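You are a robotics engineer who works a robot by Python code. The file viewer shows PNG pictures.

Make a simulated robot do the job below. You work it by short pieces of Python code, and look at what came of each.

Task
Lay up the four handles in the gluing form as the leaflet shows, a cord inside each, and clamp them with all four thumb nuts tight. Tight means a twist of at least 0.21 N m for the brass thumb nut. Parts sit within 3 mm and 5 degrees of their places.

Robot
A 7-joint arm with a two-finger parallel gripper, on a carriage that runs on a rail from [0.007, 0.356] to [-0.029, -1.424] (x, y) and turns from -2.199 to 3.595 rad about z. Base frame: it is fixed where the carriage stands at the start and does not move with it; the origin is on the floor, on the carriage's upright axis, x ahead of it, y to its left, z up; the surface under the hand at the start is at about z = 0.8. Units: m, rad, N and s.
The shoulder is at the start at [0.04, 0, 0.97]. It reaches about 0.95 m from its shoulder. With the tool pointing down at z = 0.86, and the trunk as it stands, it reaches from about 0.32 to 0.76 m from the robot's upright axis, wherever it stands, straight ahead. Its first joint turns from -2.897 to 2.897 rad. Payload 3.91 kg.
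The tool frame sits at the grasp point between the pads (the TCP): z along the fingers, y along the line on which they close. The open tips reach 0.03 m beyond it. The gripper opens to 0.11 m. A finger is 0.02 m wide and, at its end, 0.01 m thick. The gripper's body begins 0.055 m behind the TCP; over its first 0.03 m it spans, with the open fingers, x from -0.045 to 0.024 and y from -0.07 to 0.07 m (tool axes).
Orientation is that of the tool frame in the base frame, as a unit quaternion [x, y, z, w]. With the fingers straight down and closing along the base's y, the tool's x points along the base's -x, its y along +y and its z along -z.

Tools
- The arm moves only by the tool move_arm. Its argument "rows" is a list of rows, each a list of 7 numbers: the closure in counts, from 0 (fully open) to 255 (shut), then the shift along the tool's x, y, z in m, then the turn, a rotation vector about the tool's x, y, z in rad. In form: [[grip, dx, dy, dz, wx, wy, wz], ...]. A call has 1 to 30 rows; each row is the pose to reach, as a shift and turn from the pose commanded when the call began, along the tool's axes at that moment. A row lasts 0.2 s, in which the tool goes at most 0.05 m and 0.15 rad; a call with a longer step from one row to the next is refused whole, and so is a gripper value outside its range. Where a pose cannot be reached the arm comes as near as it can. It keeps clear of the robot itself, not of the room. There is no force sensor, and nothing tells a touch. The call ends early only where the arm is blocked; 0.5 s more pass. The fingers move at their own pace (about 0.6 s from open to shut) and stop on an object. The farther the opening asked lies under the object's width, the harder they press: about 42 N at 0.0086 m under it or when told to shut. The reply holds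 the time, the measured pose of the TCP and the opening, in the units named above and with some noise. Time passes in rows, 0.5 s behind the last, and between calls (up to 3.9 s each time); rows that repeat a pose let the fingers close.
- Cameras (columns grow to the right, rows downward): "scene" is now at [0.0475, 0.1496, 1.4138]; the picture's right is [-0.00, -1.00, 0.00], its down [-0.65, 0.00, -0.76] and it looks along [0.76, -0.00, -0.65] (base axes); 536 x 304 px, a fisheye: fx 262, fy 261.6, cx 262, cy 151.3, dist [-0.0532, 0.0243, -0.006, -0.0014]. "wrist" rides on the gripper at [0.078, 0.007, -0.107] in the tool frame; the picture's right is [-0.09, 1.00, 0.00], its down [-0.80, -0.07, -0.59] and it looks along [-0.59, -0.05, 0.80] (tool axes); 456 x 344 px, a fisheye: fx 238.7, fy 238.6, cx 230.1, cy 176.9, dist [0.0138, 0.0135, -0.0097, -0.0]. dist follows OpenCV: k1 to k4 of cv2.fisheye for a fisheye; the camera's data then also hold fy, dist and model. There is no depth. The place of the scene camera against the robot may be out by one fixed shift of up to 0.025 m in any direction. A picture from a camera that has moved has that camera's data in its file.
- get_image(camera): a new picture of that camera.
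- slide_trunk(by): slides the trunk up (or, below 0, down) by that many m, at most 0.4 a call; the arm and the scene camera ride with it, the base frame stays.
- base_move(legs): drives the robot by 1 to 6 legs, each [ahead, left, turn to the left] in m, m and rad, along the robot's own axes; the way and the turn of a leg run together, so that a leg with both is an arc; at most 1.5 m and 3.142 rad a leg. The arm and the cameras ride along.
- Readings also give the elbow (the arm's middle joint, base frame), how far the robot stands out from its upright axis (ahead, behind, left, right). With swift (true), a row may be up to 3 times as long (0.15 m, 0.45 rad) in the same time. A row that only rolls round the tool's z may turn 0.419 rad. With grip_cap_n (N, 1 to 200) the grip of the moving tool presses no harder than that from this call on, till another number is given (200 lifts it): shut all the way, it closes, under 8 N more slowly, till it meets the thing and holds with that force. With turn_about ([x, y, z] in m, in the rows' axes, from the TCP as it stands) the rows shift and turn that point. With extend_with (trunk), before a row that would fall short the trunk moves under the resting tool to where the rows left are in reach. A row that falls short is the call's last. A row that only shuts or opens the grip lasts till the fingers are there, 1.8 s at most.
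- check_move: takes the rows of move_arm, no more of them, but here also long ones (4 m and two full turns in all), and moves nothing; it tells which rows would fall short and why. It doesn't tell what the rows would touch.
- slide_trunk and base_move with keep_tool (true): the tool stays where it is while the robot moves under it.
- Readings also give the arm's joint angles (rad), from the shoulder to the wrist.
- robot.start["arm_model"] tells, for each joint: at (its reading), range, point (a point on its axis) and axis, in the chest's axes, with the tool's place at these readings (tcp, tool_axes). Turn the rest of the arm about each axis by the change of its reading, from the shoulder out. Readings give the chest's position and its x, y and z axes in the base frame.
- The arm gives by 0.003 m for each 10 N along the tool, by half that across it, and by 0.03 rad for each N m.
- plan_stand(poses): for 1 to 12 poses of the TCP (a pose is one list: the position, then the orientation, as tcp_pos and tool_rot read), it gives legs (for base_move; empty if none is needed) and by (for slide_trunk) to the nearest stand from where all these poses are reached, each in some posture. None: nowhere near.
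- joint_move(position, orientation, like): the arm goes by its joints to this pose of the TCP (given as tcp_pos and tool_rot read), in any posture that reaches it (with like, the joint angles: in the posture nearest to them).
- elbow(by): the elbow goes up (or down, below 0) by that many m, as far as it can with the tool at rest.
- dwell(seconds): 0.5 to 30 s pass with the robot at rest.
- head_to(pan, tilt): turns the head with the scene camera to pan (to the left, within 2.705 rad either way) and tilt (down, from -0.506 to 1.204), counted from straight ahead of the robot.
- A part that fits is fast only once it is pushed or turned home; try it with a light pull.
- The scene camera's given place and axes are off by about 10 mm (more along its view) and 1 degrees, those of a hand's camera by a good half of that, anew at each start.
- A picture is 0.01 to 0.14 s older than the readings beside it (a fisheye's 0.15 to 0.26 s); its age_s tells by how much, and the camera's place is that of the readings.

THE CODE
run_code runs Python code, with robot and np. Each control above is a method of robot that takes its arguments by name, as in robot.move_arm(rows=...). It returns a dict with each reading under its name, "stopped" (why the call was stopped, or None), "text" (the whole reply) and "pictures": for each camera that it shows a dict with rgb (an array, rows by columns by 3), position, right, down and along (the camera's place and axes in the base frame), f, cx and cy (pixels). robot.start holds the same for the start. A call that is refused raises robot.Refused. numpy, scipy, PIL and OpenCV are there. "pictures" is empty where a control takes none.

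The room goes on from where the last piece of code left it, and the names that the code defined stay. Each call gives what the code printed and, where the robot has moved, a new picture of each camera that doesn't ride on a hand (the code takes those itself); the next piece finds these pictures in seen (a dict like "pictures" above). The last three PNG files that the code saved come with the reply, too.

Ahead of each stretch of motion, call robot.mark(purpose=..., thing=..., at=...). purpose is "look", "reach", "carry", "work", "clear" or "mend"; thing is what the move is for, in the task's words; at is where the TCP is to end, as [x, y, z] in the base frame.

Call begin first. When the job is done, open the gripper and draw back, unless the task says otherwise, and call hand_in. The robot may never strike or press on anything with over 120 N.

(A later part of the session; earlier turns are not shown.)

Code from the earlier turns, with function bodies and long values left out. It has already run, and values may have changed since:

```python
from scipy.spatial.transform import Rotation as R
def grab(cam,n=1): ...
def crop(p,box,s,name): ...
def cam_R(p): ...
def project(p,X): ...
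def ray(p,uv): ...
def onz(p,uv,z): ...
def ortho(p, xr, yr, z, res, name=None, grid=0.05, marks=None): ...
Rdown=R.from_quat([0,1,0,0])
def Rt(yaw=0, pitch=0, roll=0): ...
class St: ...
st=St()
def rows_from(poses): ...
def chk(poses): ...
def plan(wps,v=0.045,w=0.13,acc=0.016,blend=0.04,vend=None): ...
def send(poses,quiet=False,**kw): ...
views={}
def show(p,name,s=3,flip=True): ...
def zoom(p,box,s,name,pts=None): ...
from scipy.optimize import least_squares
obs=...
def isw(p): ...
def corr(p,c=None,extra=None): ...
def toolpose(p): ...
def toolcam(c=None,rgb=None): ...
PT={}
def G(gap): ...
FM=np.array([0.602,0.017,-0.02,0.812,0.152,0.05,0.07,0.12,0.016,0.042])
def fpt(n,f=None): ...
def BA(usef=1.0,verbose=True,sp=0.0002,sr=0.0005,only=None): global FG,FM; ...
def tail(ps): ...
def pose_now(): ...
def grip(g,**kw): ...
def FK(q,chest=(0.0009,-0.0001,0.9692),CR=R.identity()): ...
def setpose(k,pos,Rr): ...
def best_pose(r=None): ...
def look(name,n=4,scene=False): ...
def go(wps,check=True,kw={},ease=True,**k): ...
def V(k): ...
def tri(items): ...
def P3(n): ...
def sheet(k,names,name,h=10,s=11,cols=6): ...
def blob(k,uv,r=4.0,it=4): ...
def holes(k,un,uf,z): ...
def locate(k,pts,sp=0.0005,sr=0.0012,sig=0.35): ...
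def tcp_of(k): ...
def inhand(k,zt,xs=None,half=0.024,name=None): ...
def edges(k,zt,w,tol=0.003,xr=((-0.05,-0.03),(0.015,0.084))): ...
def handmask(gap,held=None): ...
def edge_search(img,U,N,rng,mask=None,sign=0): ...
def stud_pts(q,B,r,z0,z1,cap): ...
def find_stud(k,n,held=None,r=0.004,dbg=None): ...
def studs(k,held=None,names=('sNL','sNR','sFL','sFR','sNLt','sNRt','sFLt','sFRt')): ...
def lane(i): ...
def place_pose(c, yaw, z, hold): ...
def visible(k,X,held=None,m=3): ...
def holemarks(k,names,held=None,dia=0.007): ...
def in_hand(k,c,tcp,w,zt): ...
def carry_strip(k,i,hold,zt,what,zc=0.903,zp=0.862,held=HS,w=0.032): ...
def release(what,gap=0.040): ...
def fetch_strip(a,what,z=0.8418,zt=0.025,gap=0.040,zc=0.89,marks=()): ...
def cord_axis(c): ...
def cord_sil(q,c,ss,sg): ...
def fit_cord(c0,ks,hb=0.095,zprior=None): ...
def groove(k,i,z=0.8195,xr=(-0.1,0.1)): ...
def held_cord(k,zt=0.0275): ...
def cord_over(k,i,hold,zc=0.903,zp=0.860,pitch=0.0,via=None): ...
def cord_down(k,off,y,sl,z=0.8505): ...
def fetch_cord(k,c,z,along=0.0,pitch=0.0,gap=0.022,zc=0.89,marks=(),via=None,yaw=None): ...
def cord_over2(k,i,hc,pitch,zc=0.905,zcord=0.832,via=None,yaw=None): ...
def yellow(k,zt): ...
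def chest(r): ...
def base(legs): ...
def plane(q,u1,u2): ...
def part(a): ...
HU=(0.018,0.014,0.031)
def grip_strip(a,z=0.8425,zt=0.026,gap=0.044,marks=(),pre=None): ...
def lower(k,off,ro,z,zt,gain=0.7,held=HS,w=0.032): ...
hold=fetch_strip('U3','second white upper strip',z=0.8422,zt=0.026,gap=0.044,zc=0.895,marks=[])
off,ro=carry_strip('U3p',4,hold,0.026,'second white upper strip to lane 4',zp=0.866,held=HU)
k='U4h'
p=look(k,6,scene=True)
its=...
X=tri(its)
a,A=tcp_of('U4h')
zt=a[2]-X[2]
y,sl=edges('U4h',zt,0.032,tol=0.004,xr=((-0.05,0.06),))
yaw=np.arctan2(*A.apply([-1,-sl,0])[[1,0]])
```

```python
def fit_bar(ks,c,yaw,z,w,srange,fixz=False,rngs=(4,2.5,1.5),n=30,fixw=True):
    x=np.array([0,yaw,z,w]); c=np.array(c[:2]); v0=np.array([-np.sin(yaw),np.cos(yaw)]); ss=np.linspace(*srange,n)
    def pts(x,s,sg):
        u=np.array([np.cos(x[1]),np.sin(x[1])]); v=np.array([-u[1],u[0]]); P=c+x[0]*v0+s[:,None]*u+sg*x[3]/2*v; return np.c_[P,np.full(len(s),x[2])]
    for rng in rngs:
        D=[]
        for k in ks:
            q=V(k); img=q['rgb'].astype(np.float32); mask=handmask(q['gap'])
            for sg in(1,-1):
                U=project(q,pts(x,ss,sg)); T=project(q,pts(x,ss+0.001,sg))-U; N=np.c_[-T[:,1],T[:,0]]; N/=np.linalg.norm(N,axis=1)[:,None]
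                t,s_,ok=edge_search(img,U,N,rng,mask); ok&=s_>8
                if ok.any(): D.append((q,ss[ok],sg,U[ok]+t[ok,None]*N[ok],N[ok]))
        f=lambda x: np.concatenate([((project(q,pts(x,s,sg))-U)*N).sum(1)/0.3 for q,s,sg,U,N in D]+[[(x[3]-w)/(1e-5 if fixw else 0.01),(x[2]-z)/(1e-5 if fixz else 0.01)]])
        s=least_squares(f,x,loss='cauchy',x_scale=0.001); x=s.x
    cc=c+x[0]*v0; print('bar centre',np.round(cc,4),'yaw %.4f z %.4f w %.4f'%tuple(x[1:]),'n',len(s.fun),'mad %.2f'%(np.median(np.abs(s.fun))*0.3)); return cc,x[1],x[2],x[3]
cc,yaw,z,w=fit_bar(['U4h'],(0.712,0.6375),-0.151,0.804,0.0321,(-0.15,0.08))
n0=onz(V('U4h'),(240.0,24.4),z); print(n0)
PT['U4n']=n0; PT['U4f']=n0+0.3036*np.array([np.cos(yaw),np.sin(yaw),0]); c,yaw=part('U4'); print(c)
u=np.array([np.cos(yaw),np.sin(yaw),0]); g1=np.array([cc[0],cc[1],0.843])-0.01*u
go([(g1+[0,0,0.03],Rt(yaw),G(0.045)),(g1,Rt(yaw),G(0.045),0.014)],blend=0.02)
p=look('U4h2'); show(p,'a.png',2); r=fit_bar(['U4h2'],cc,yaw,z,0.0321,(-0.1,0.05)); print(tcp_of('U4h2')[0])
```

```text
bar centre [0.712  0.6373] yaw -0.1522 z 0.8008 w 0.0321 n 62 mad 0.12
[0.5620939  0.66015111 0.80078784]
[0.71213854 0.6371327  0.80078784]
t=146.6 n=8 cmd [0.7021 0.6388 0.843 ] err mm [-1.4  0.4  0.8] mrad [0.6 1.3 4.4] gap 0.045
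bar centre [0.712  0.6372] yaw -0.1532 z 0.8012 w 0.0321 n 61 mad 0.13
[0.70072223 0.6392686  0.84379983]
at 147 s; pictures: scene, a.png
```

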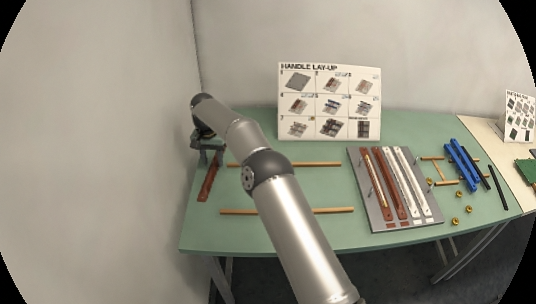

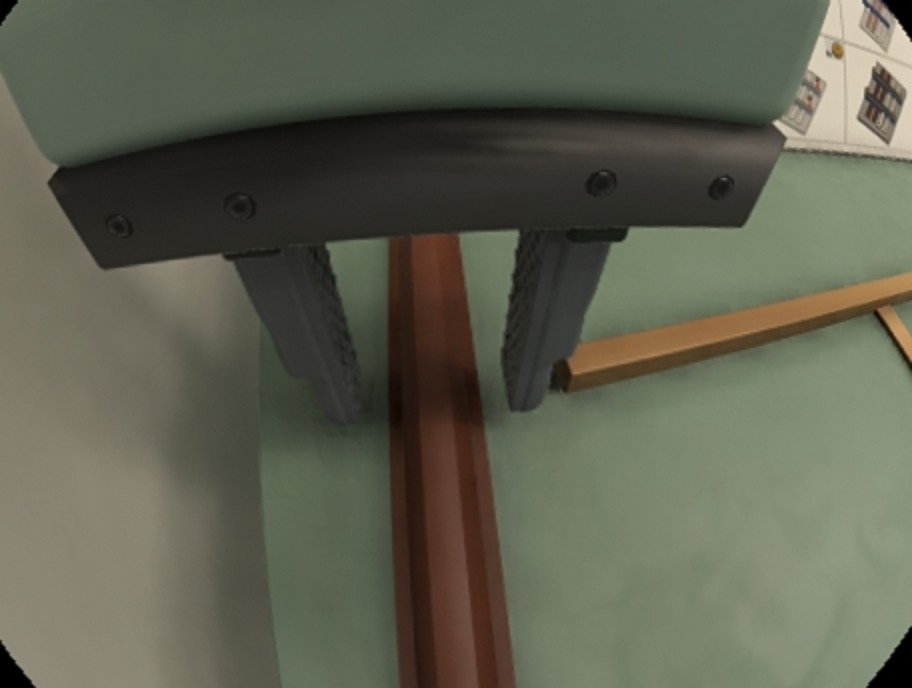

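```python
go([([st.p[0]+0.0005,st.p[1],0.8262],Rt(-0.154),G(0.045),0.007)],ease=False); b0=best_pose()
grip(255,grip_cap_n=20)
p=look('U4g1'); show(p,'c.png',2); b1=best_pose(); setpose('U4g1',(b0[0]+b1[0])/2,b1[1])
hold=in_hand('U4g1',c,tcp_of('U4g1'),0.032,0.0272)
assert 0.029<st.last['finger_gap']<0.033
tp,tR=place_pose(lane(1),FM[2],0.867,hold)
robot.mark(purpose='carry',thing='second brown upper strip to lane 1',at=[tp[0],tp[1],0.848])
go([([st.p[0],st.p[1],0.895],st.R,255),([0.6,0.47,0.905],Rt(-0.06),255),([tp[0],tp[1],0.905],tR,255),(tp,tR,255,0.014)],blend=[0.025,0.08,0.025],v=0.04)
k='U4p'; p=look(k,scene=True); y,sl=edges(k,0.0272,0.032); hold=dict(hold,y=y,sl=sl); tp,tR=place_pose(lane(1),FM[2],0.867,hold)
o=studs(k,HU); a,A=locate(k,o,0.0008,0.0015); off=a-tp; ro=(A*tR.inv()).as_rotvec(); print(list(o),'off mm',np.round(off*1000,2),'mrad',np.round(ro*1000,1))
show(p,'a.png',2); crop(views[k+'_s'],(320,120,450,245),7,'b.png')
```

```text
t=147.4 n=3 cmd [0.7026 0.6388 0.8262] err mm [-1.5 -1.1  4. ] mrad [ 1.2 -1.7 -3.7] gap 0.045
t=148.8 n=1 tcp [0.7012, 0.6377, 0.8303] err mm [-1.4 -1.1  4.1] rot mrad [ 1.7 -4.1 -4.1] gap 0.0312 stop None
U4g1 edges y0 mm [ 16.04 -15.86] slope mrad [-4.1 -4.8] mad [0.04 0.02] width 31.90
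hold x -10.96 y 0.09 mm, slope -4.4 mrad; tcp [0.701  0.6374 0.8299]
t=153.3 n=22 cmd [0.591  0.0895 0.867 ] err mm [-1.  -1.4  0.2] mrad [-1.4  1.6 -2.8] gap 0.0311
U4p edges y0 mm [ 16.08 -15.83] slope mrad [-3.8 -4.3] mad [0.04 0.02] width 31.91
U4p shift [-0.3  1.5  0.5  0.5  0.3  0.1] res [ 0.2 -0.  -0.1  0.2  0.3 -0.1 -0.2 -0.1]
['sNL', 'sNR', 'sFR', 'sFRt'] off mm [-1.31  0.17  0.67] mrad [-0.9  1.9 -3. ]
at 153 s; pictures: scene, c.png, a.png, b.png
```

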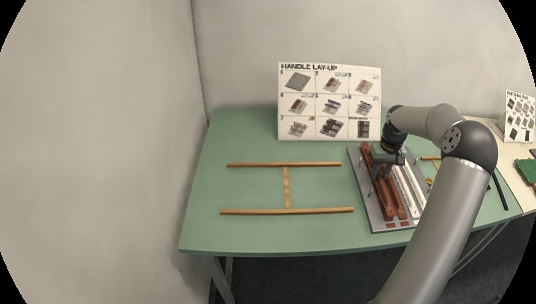

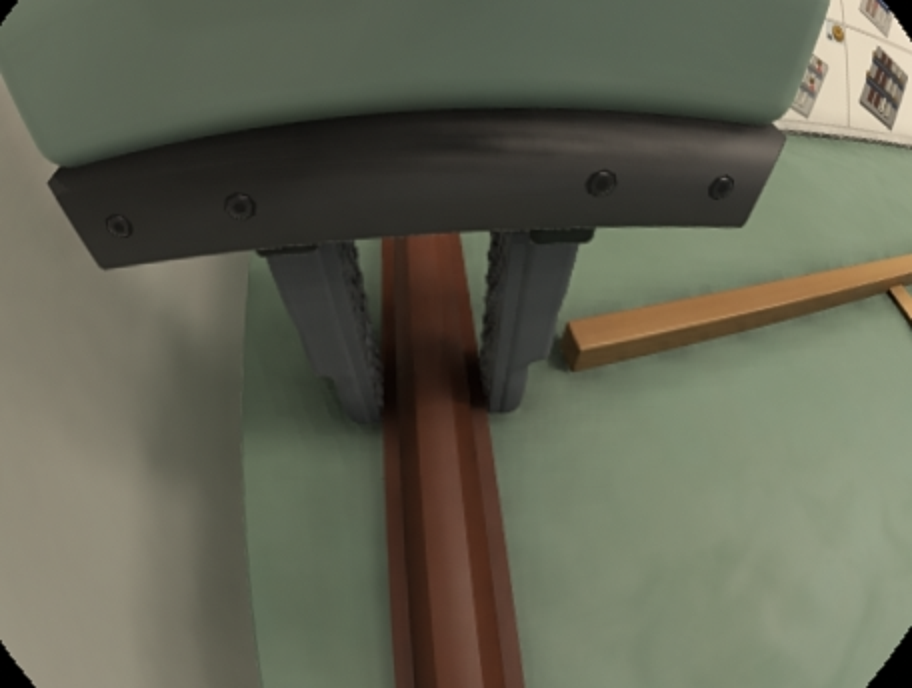

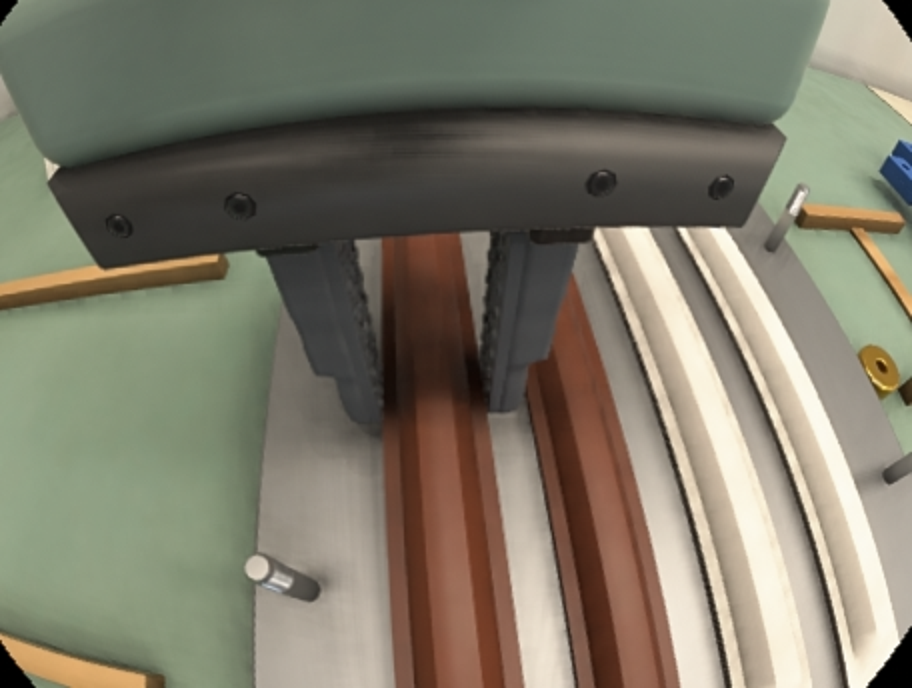

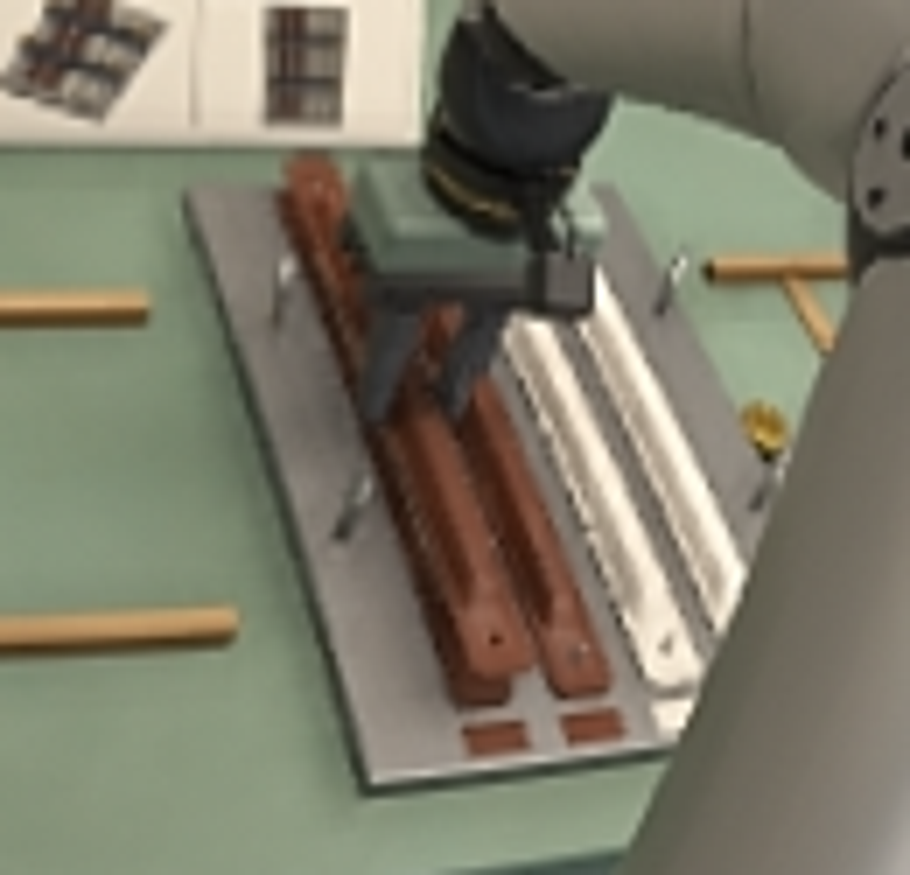

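```python
lower('U4d',off*[1.3,1,1],ro,0.8478,0.0272,gain=0.65,held=HU)
```

```text
t=154.6 n=6 cmd [0.5921 0.0894 0.8478] err mm [-1.4 -0.6  1.1] mrad [-0.4  4.7 -2.6] gap 0.0311
U4d edges y0 mm [ 16.33 -15.85] slope mrad [-2.4 -2.9] mad [0.04 0.02] width 32.18
U4d shift [ 0.   0.2  0.4 -0.   0.2 -0.4] res [-0.4 -0.1 -0.  -0.1  0.3  0.1]
tcp [0.5907 0.0889 0.8493] [-0.5  4.9 -5.4]
at 155 s; pictures: scene, a.png, b.png
```

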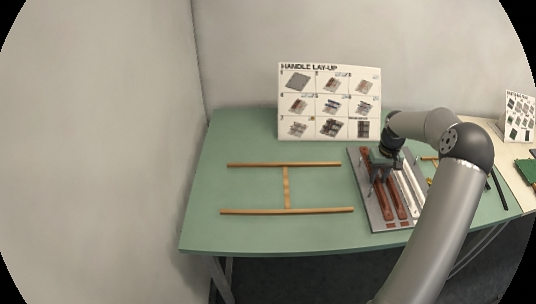

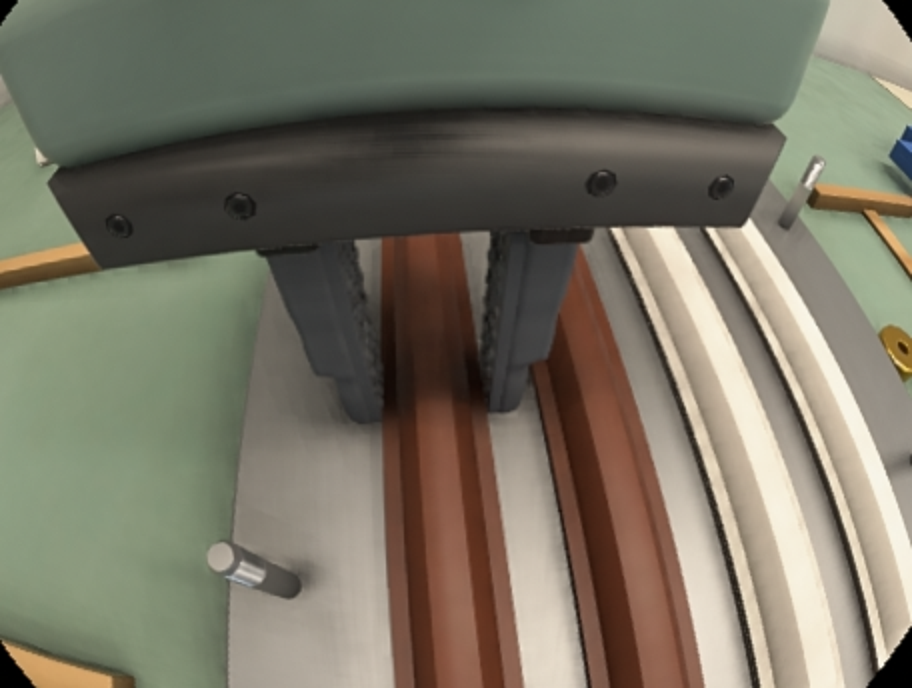

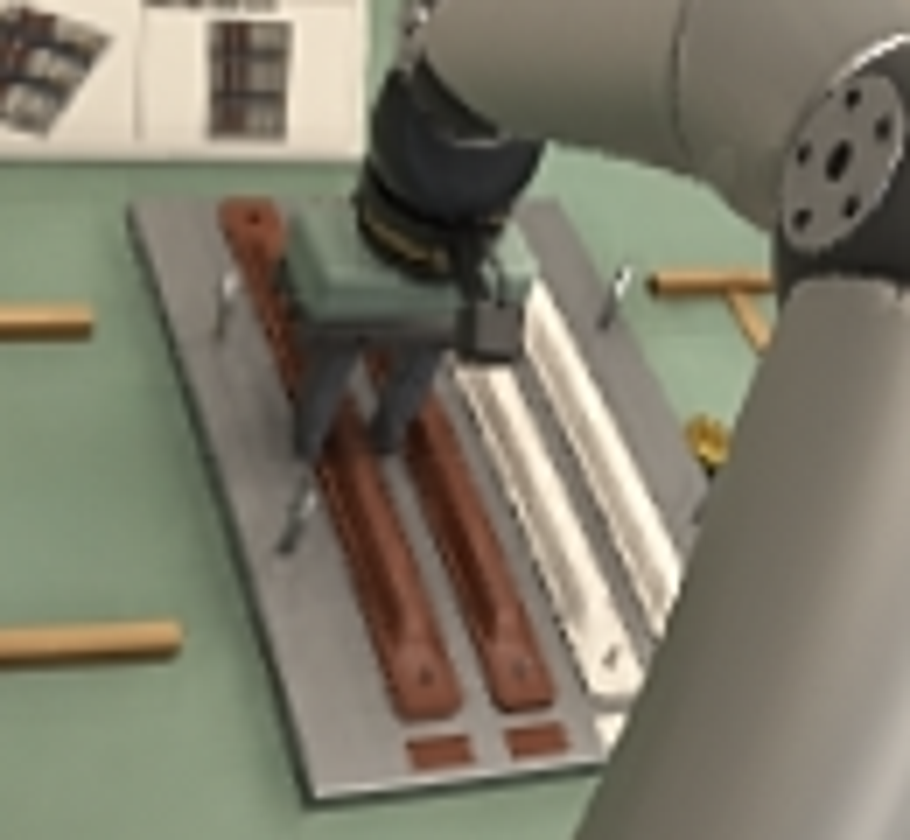

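```python
release('brown upper strip in lane 1')
go([(st.p+[0,0,0.04],st.R,st.g),([0.60,0.115,0.985],Rt(0.0),G(0.05))],blend=0.02)
k='uppers'; p=look(k,6,scene=True); show(p,'a.png'); o=studs(k); locate(k,o,0.0006,0.0012)
ortho(V(k),(0.47,0.80),(-0.15,0.17),0.8205,0.0003,'c.png',marks=[fpt('F%d'%i) for i in(1,2,3,4)])
zoom(p,(120,175,330,232),7,'b.png')
```

```text
t=157.1 n=8 cmd [0.6   0.115 0.985] err mm [-1.6 -0.3  0.2] mrad [-2.3 -2.3 -0.5] gap 0.0498
uppers shift [ 0.7 -0.   0.1  0.  -0.3  0.9] res [ 0.   0.1  0.3 -0.1  0.1 -0.   0.3 -0.1 -0.1 -0.  -2.7  1.3]
at 157 s; pictures: scene, a.png, c.png, b.png
```

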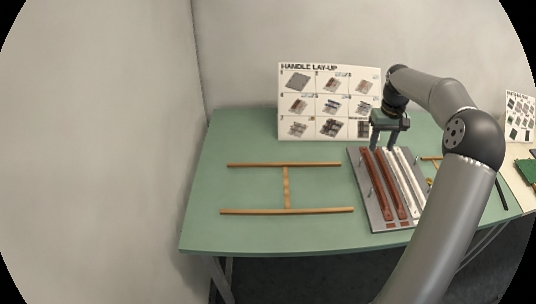

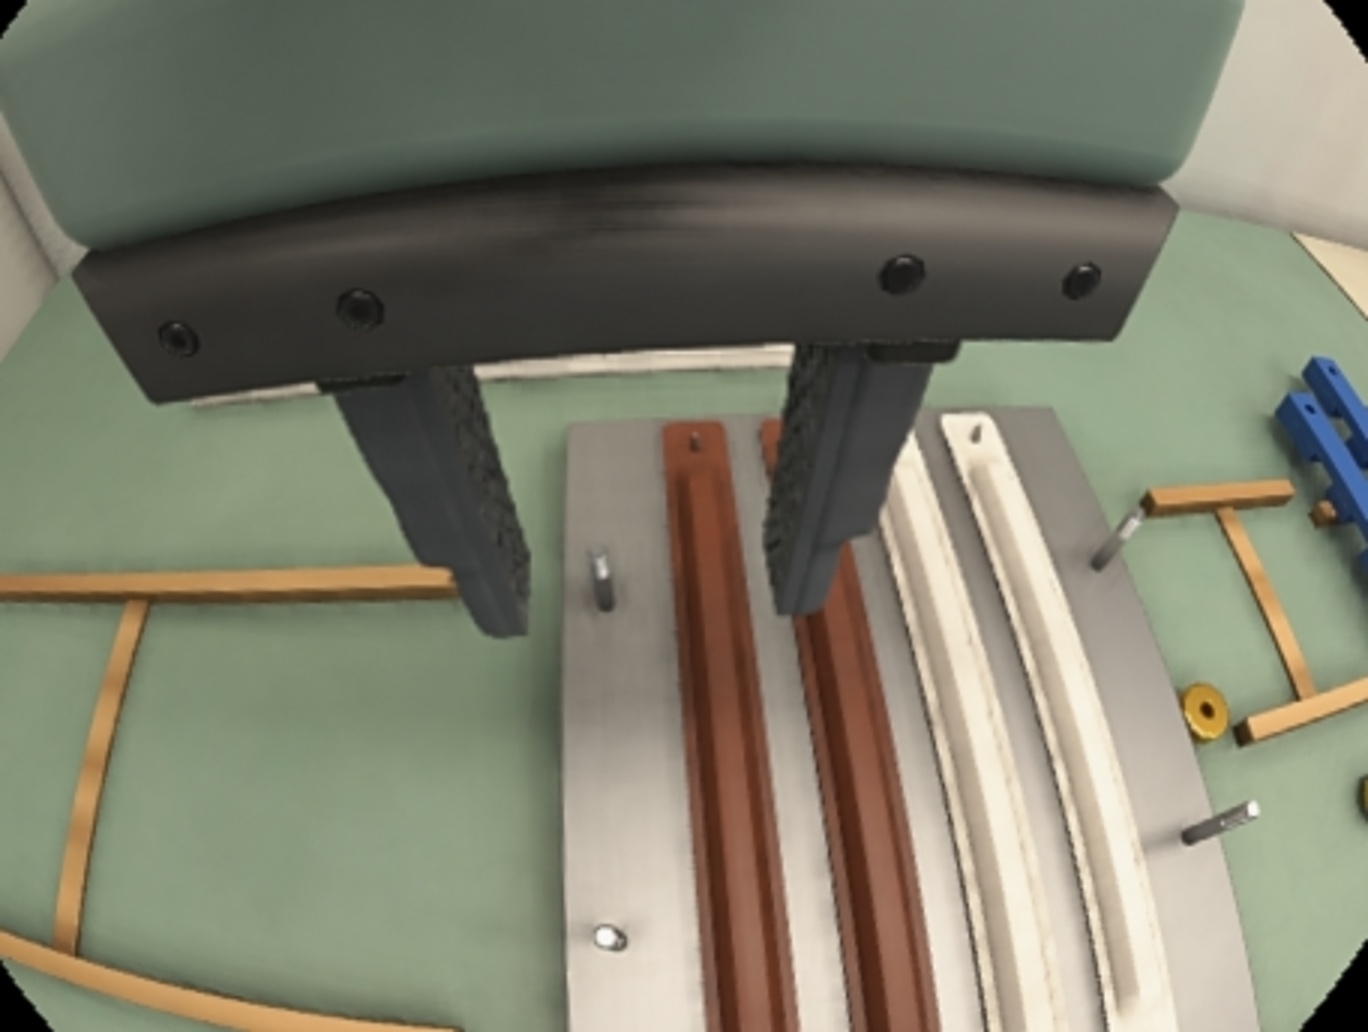

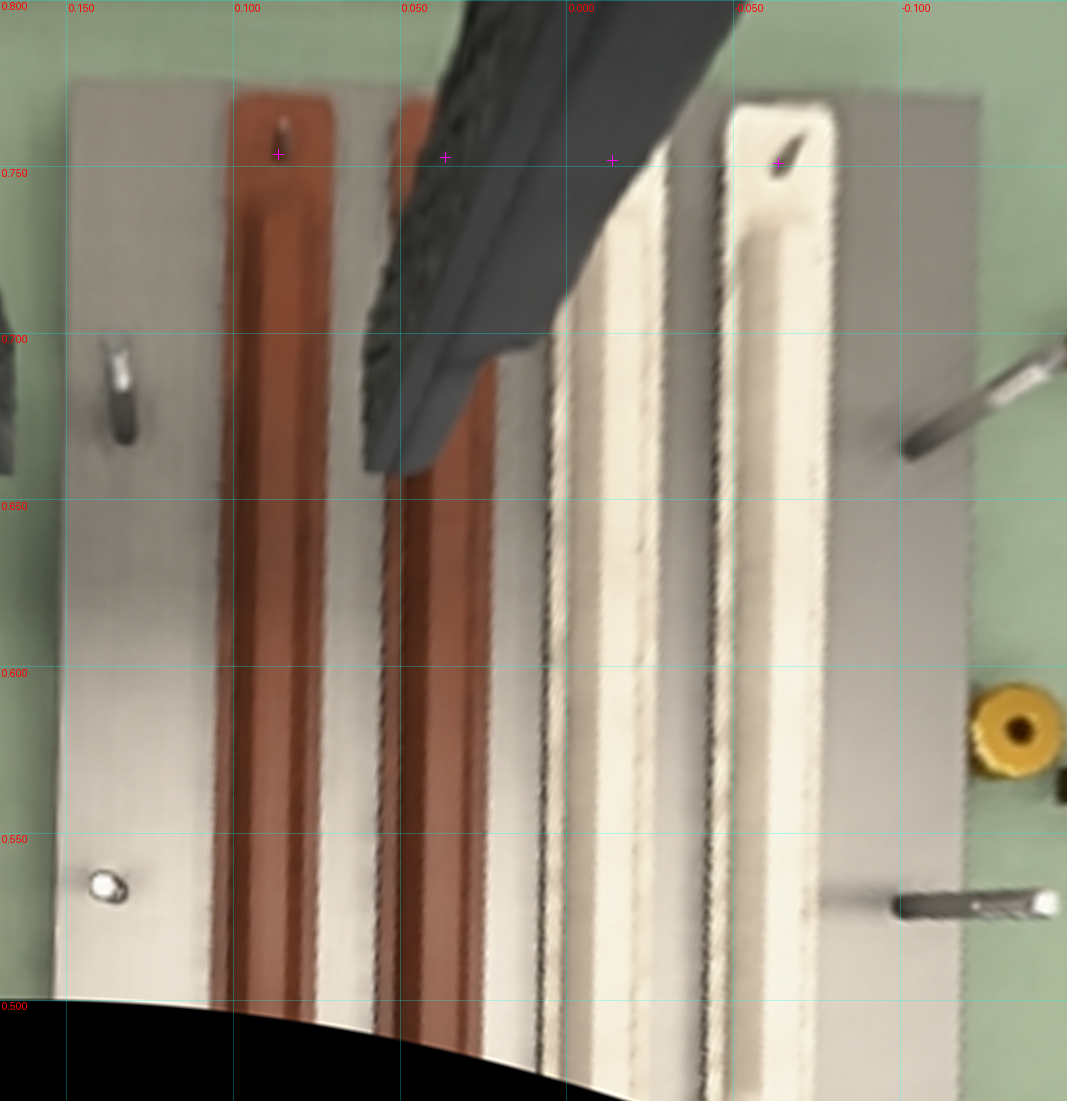

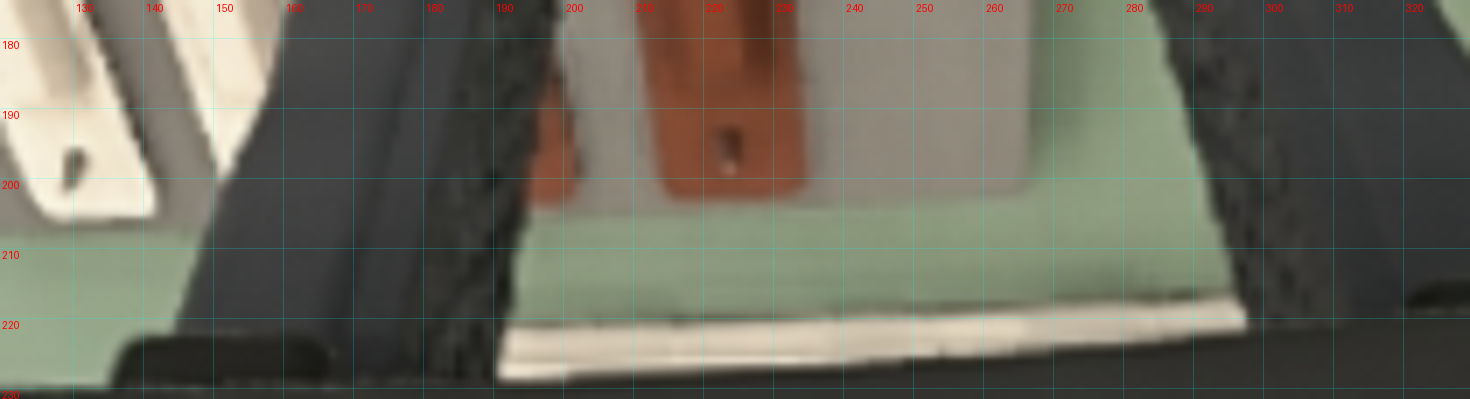

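```python
robot.mark(purpose='reach',thing='blue clamp bar',at=[0.633,-0.341,0.85])
b_before=best_pose(); c0,h0=chest(st.last)
r=base([[-0.0148,-0.46,-0.012]])
c1,h1=chest(r); Rz=R.from_rotvec([0,0,h1-h0]); pa=Rz.apply(b_before[0]-c0)+c1; Ra=Rz*b_before[1]; pb,Rb=best_pose()
st.p=(pa+pb)/2; st.R=R.concatenate([Ra,Rb]).mean(); print(st.p,(st.R*Rdown.inv()).as_rotvec())
k='barh'; p=look(k,6,scene=True); show(p,'a.png'); o=studs(k); print(o)
print(holemarks(k,['nutA','nutB','b1n','b1f','b2n','b2f'],dia=0.009))
PT['k1n']=onz(V('w0'),(212.8,147.8),0.823); PT['k1f']=PT['k1n']+[0.24,-0.003,0]; PT['k2f']=onz(V('w0'),(153.6,202),0.808)
sheet(k,['b1n','b1f','b2n','b2f','k1n','k1f','k2f','nutA','nutB','sNR','sNRt','sFR'],'b.png')
crop(views[k+'_s'],(120,110,380,260),5,'c.png')
```

```text
clock: 159.9
tcp_pos: [0.5882, -0.3382, 0.9843]
tool_rot: [0.003, 1.0, -0.001, 0.001]
finger_gap: 0.0498
joint angles: [0.702, 0.62, 0.525, 1.326, -0.311, 1.274, -0.155]
elbow: [0.2395, -0.2684, 1.2617]
trunk travel left (down, up): [-0.415, 0.175]
robot x, y, heading: [-0.0005, -0.1269, 0.0]
stands out: [0.635, 0.209, 0.691, 1.514]
chest position: [-0.0016, -0.1234, 0.9702]
chest axes: [[1.0, 0.0039, 0.0], [-0.0039, 1.0, 0.0001], [0.0, -0.0001, 1.0]]
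head pan, tilt: [-0.003, 0.71]
cmd [ 0.59087103 -0.33666576  0.985     ] err [-2.2 -0.7 -0. ] [-1.4 -2.4  0.4]
[ 0.58898041 -0.33715203  0.98507194] [-0.00183827 -0.00231814 -0.00828487]
{'sNR': (412.2, 44.49), 'sFR': (393.24, 138.62), 'sNRt': (434.53, 51.27), 'sFRt': (409.3, 154.2)}
{'nutA': (386.01, 81.49), 'nutB': (301.67, 12.88), 'b1n': (226.65, 23.61), 'b1f': (239.82, 204.42), 'b2n': (179.79, 67.94)}
at 160 s; pictures: scene, a.png, b.png, c.png
```

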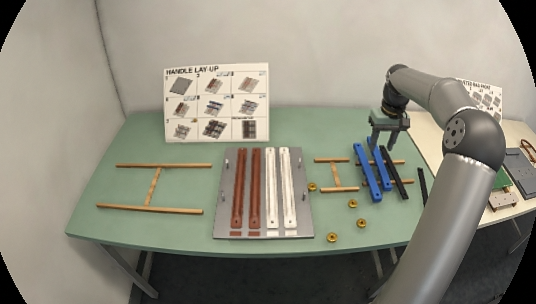

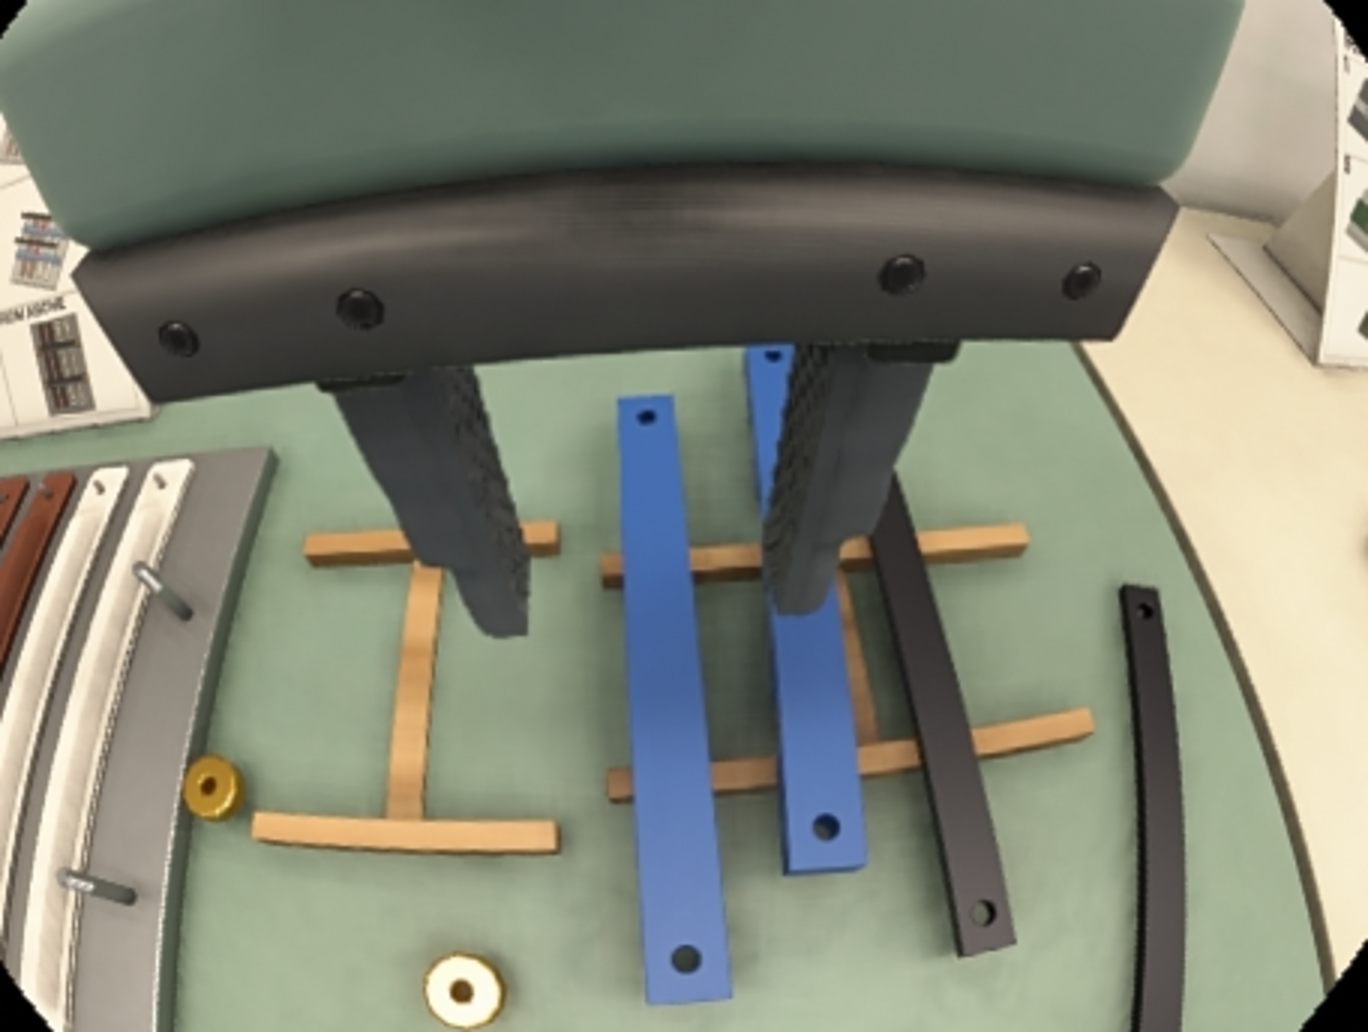

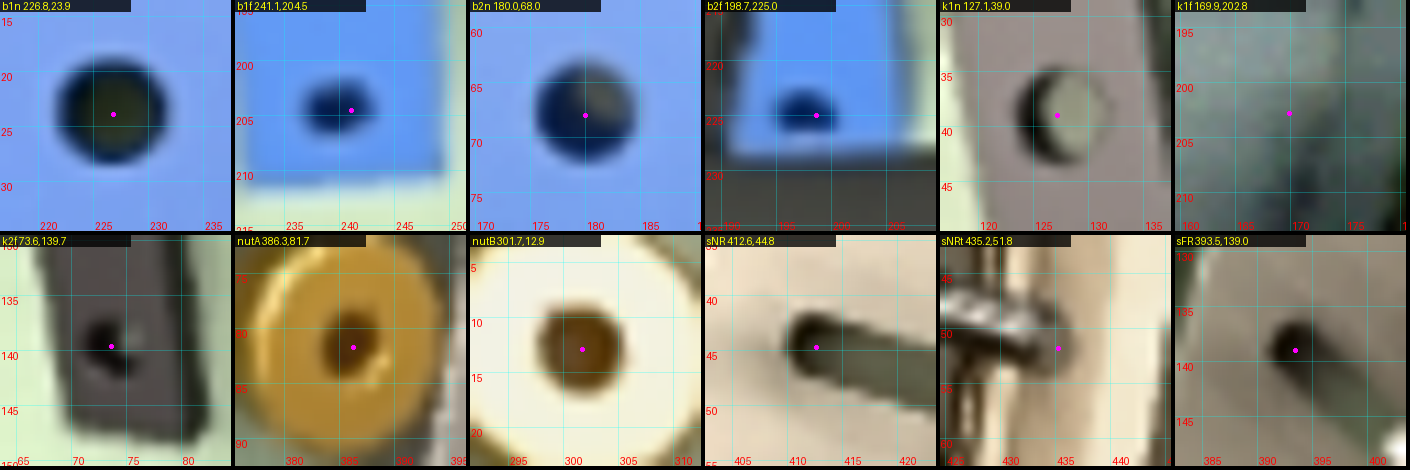

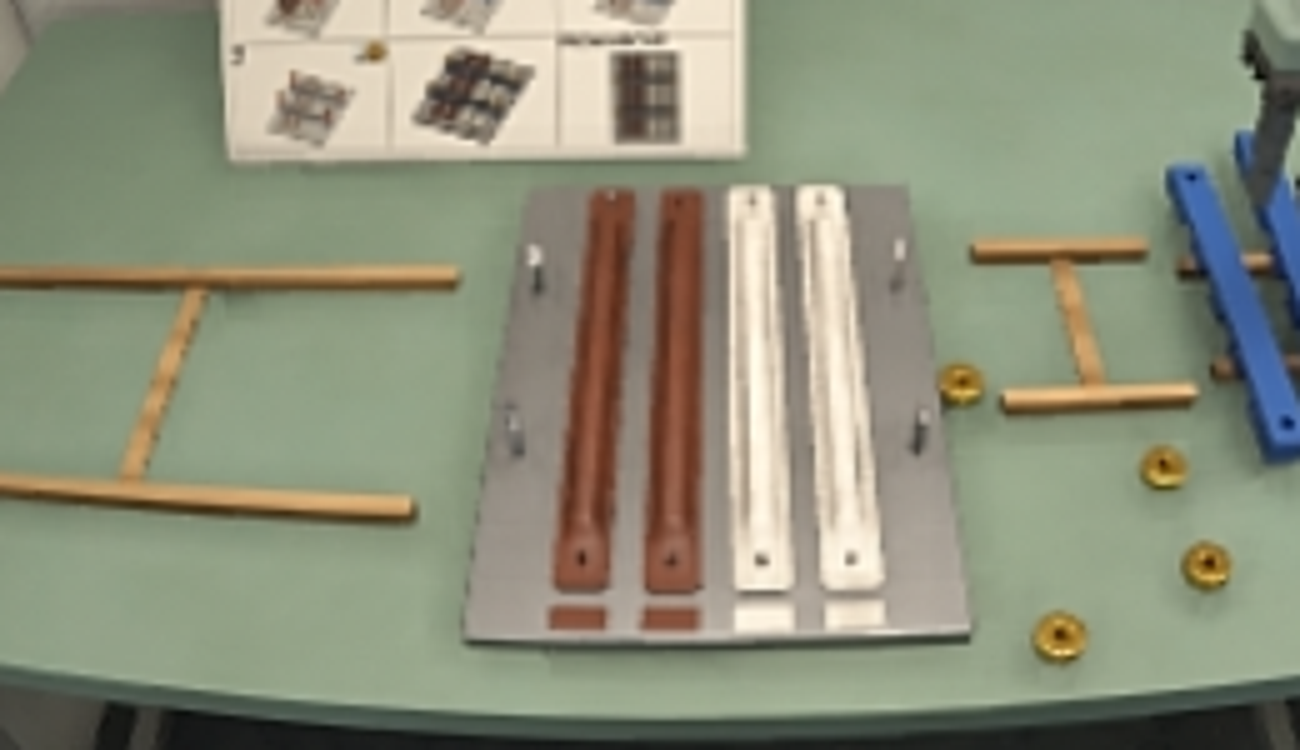

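```python
k='barh'; o=studs(k); o.update(nutA=(386.0,81.5),nutB=(301.67,12.88),b1n=(226.65,23.6),b1f=(239.85,204.4),b2n=(179.8,67.9),b2f=(197.7,224.9),k1n=(127.6,39.0),k2f=(73.9,139.9)); obs[k]=o
obs['w0'].update(k1n=(212.7,147.7),k2f=(153.6,202.0))
sheet('cordh',['k1n','k1f','k2f','b1f'],'a.png'); sheet('C3g',['k1f','b2n'],'b.png'); sheet('c1over',['k1f','b2n'],'c.png')
```

```text
at 160 s; pictures: a.png, b.png, c.png
```

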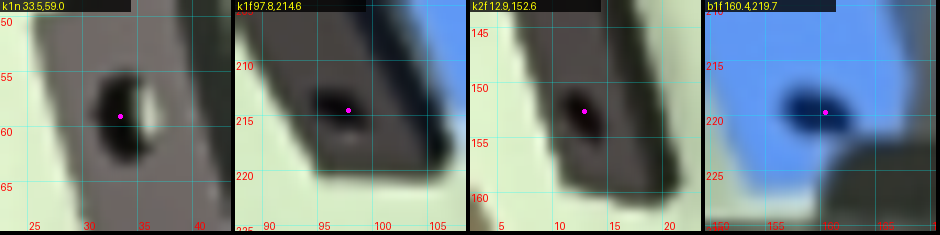

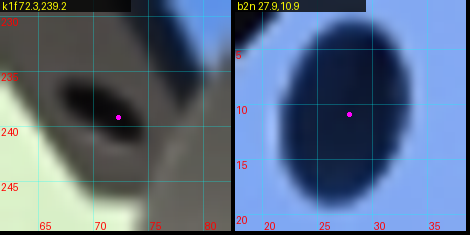

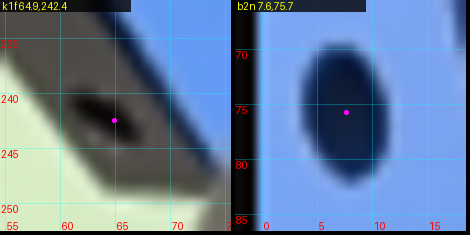

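```python
obs['cordh'].update(k1n=(33.9,59.1),k1f=(97.3,214.5),k2f=(12.7,153.0),b1f=(159.6,219.7))
obs['c1over'].update(k1f=(64.2,242.0))
obs['C3g']=dict(studs('C3g'),k1f=(70.8,238.7),b2n=(27.5,10.8),**holemarks('C3g',['nutA'],dia=0.008))
obs['C2g']=dict(holemarks('C2g',['b1f','b2f'],dia=0.009),**studs('C2g',None,('sFR',)))
BA(1.0,True,sp=0.0006,sr=0.0012,only=['nutA','nutB','nutC','nutD','b1n','b1f','b2n','b2f','k1n','k1f','k2n','k2f'])
for a in ('b1','b2','k1','k2'): d=PT[a+'f']-PT[a+'n']; print(a,np.linalg.norm(d),part(a),(PT[a+'f']+PT[a+'n'])/2)
c,yaw=part('b1'); r=fit_bar(['barh'],c,yaw,0.835,0.028,(-0.12,0.12),fixz=True,fixw=False)
```

```text
cost 85.7 w [-5.5 -0.3  4.2 -4.4  1.1 -1.4] sd [0.2 0.5 1.1 1.  0.9 0.9]
s [  9.1 -11.1 -10.1  -4.    3.   24.7]
form [ 0.6005  0.0144 -0.0192  0.8158  0.1517  0.05    0.07    0.1201  0.0145  0.0441] sd [0.6 0.3 0.9 1.1 0.2 0.1 0.1 0.1 0.2 0.2]
cam in tool [ 0.0759  0.0009 -0.1031] FG [0.0095 0.0011 0.0296] finger res max 0.62
  form1 rms 0.18 [-0.  -1.1  0.1 -0.9  1.2 -0.7] {}
  w0 rms 0.22 [ 0.3  0.3 -0.   0.1 -0.5  0.3] {}
  leaf1 rms 0.35 [-0.8 -0.5  0.2 -1.   0.5 -1.2] {'cFR': [-0.9, 0.2]}
  s0 rms 0.22 [-0.  -0.   0.   0.   0.  -0.1] {}
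  c1h2 rms 0.18 [-0.5 -0.   0.6  0.2 -0.7  3.1] {}
  c1g rms 0.15 [ 0.1  0.4 -0.2 -0.1 -0.5 -0.6] {}
  L1h rms 0.15 [-0.2 -0.1  0.6 -0.4  0.  -0.2] {}
  L1g0 rms 0.19 [0.  1.6 0.8 0.3 0.4 0.7] {}
  L2h rms 0.15 [ 0.   0.3 -0.2  0.2  0.2  0.2] {}
  L1p rms 0.09 [ 0.8 -0.4 -0.3 -0.3 -0.2 -0.1] {}
  c1over rms 0.05 [-0.3 -0.1 -0.2 -0.3  0.1  0. ] {}
  cordh rms 0.11 [-0.  -0.1 -0.2  0.2 -0.1  0.4] {}
  cords rms 0.24 [ 0.9  0.3 -1.1  0.5 -0.6 -0.3] {}
  left0 rms 0.13 [-0.2  0.1 -0.1  0.2  0.  -0.2] {}
  U1h rms 0.09 [ 0.   0.3 -0.3  0.9  0.   0.4] {}
  barh rms 0.09 [ 0.2  0.2  0.5  0.5  0.1 -0.5] {}
  C3g rms 0.09 [ 0.1 -0.3 -0.5 -0.2  0.   0.6] {}
  C2g rms 0.07 [-0.1 -0.4  0.2 -0.1 -0.  -1.1] {}
nutA [ 0.5822 -0.1404  0.8153] [0.6 0.3 1.1]
nutB [ 0.5046 -0.2578  0.8154] [0.6 0.4 1.2]
nutC [ 0.4301 -0.2677  0.8145] [0.7 0.5 1.3]
nutD [ 0.3921 -0.1702  0.8145] [0.7 0.5 1.3]
b1n [ 0.5137 -0.3392  0.8341] [0.6 0.4 1.2]
b1f [ 0.7533 -0.3442  0.8344] [0.7 0.5 1.2]
b2n [ 0.5541 -0.3928  0.834 ] [0.6 0.5 1.2]
b2f [ 0.7923 -0.4142  0.8349] [0.8 0.8 1.3]
k1n [ 0.5115 -0.4491  0.8222] [0.7 0.6 1.4]
k1f [ 0.7508 -0.4532  0.823 ] [2.6 2.7 2.4]
k2n [ 0.4012 -0.5117  0.809 ] [1.  1.1 2.7]
k2f [ 0.6295 -0.5843  0.8082] [1.  1.2 1.7]
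b1 0.23964531193860109 (array([ 0.63370202, -0.3416701 ,  0.83411347]), np.float64(-0.020809367913472678)) [ 0.63352463 -0.34166641  0.83425319]
b2 0.23918957222431667 (array([ 0.67360602, -0.40353313,  0.83404122]), np.float64(-0.0892066131932532)) [ 0.67320174 -0.40349697  0.83444668]
k1 0.2393538876062759 (array([ 0.63149993, -0.45116692,  0.82220271]), np.float64(-0.01713527728110964)) [ 0.63117626 -0.45116137  0.8225996 ]
k2 0.23950687803894408 (array([ 0.51559272, -0.54809267,  0.80904963]), np.float64(-0.30793697657394636)) [ 0.5153571  -0.54801773  0.80864279]
bar centre [ 0.6337 -0.3417] yaw -0.0210 z 0.8350 w 0.0276 n 62 mad 0.22
at 160 s; pictures: none, as the robot has not moved
```

```python
HB=(0.016,0.012,0.036)
c=np.array([0.6336,-0.3417,0.834]); yaw=-0.021; g1=np.array([c[0],c[1],0.8495])
go([(g1+[0,0,0.045],Rt(yaw),G(0.042)),(g1,Rt(yaw),G(0.042),0.012)],blend=0.03); b0=best_pose()
p=look('b1g0'); y,sl=edges('b1g0',0.0162,0.0277,xr=((0.015,0.08),)); assert abs(y)<0.0035
grip(255,grip_cap_n=40)
k='b1g1'; p=look(k,6); show(p,'a.png'); b1=best_pose(); setpose(k,(b0[0]+b1[0])/2,b1[1])
o=studs(k,HB); o.update(holemarks(k,['b2n','b2f'],HB,dia=0.0105)); o.update(holemarks(k,['nutA'],HB,dia=0.008)); print(o)
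hold=in_hand(k,c,locate(k,o,0.0007,0.0012),0.0277,0.0162)
sheet(k,['b2n','b2f','k1f','k2f','nutA','sFR'],'b.png',h=12,s=9)
```

```text
t=162.8 n=9 cmd [ 0.6336 -0.3417  0.8495] err mm [-0.1  0.1  0.7] mrad [-0.   0.8  4. ] gap 0.0422
b1g0 edges y0 mm [ 14.43 -13.48] slope mrad [-0.5  7.9] mad [0.01 0.03] width 27.91
t=163.4 n=1 tcp [0.6329, -0.3419, 0.8496] err mm [-0.7 -0.2  0.1] rot mrad [0. 2. 3.] gap 0.0274 stop None
{'b2n': (120.83, 35.75)}
b1g1 shift [ 0.2  0.3 -0.1  0.1 -0.1  0. ] res [0. 0.]
b1g1 edges y0 mm [ 14.02 -13.72] slope mrad [-1.7  4.7] mad [0.04 0.04] width 27.74
hold x 0.17 y 0.15 mm, slope 1.5 mrad; tcp [ 0.6338 -0.3412  0.8501]
at 163 s; pictures: scene, a.png, b.png
```

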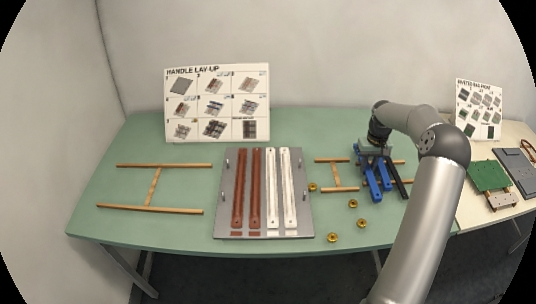

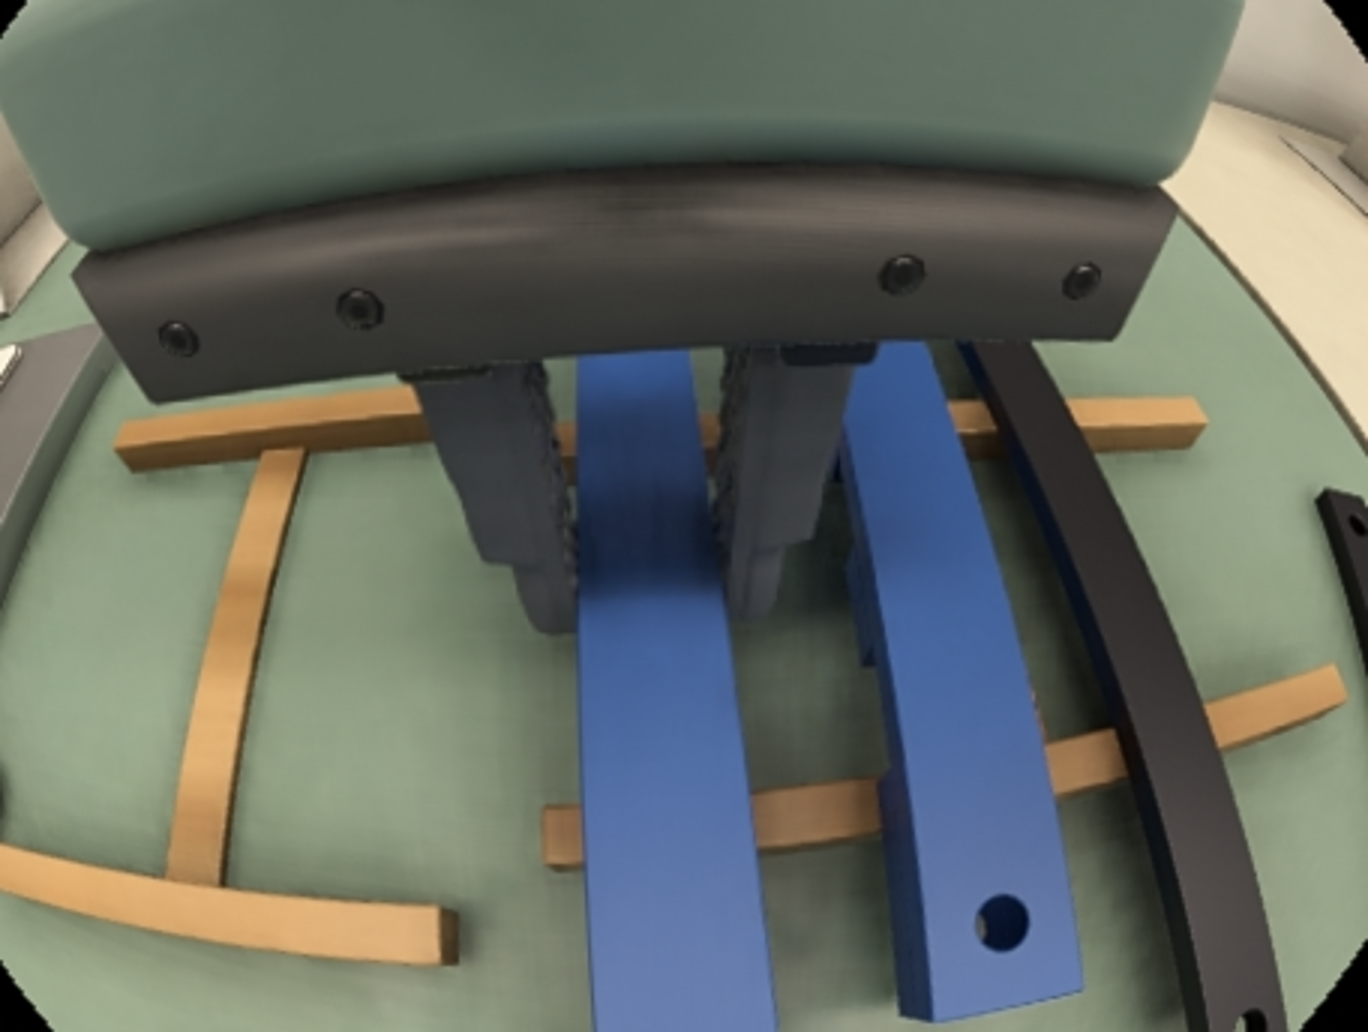

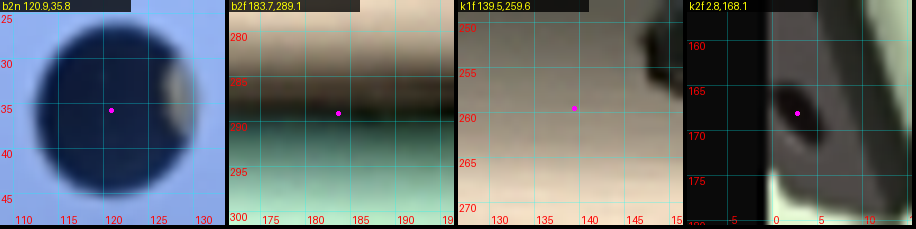

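```python
def pair(s): return (fpt('s%sL'%s)+fpt('s%sR'%s))/2
YB=FM[2]+np.pi/2
def carry_bar(k,s,hold,zp,what,zc=0.925):
    tp,tR=place_pose(pair(s),YB,zp,hold); R0=st.R; p0=st.p.copy()
    robot.mark(purpose='carry',thing=what,at=[tp[0],tp[1],0.856])
    go([([p0[0],p0[1],zc-0.01],R0,255),([tp[0],tp[1],zc+0.005],tR,255),(tp,tR,255,0.012)],blend=[0.03,0.02],v=0.04,w=0.12)
    return look(k,6,scene=True)
p=carry_bar('b1p','F',hold,0.901,'blue clamp bar to the far studs'); show(p,'a.png'); edges('b1p',0.0162,0.0277)
print(studs('b1p',HB))
sheet('b1p',['F1t','F2t','F3t','F4t','sNL','sNLt','sNR','sNRt','cFL','cFR','nutA'],'b.png',h=12,s=9)
crop(views['b1p_s'],(190,110,340,245),7,'c.png')
```

```text
t=167.7 n=20 cmd [0.6706 0.0132 0.901 ] err mm [-0.   1.5  0. ] mrad [ 3.4  0.1 -1.3] gap 0.0274
b1p edges y0 mm [ 14.2 -13.8] slope mrad [2.6 2.6] mad [0.04 0.06] width 28.01
{'sNL': (358.48, 203.04)}
at 168 s; pictures: scene, a.png, b.png, c.png
```

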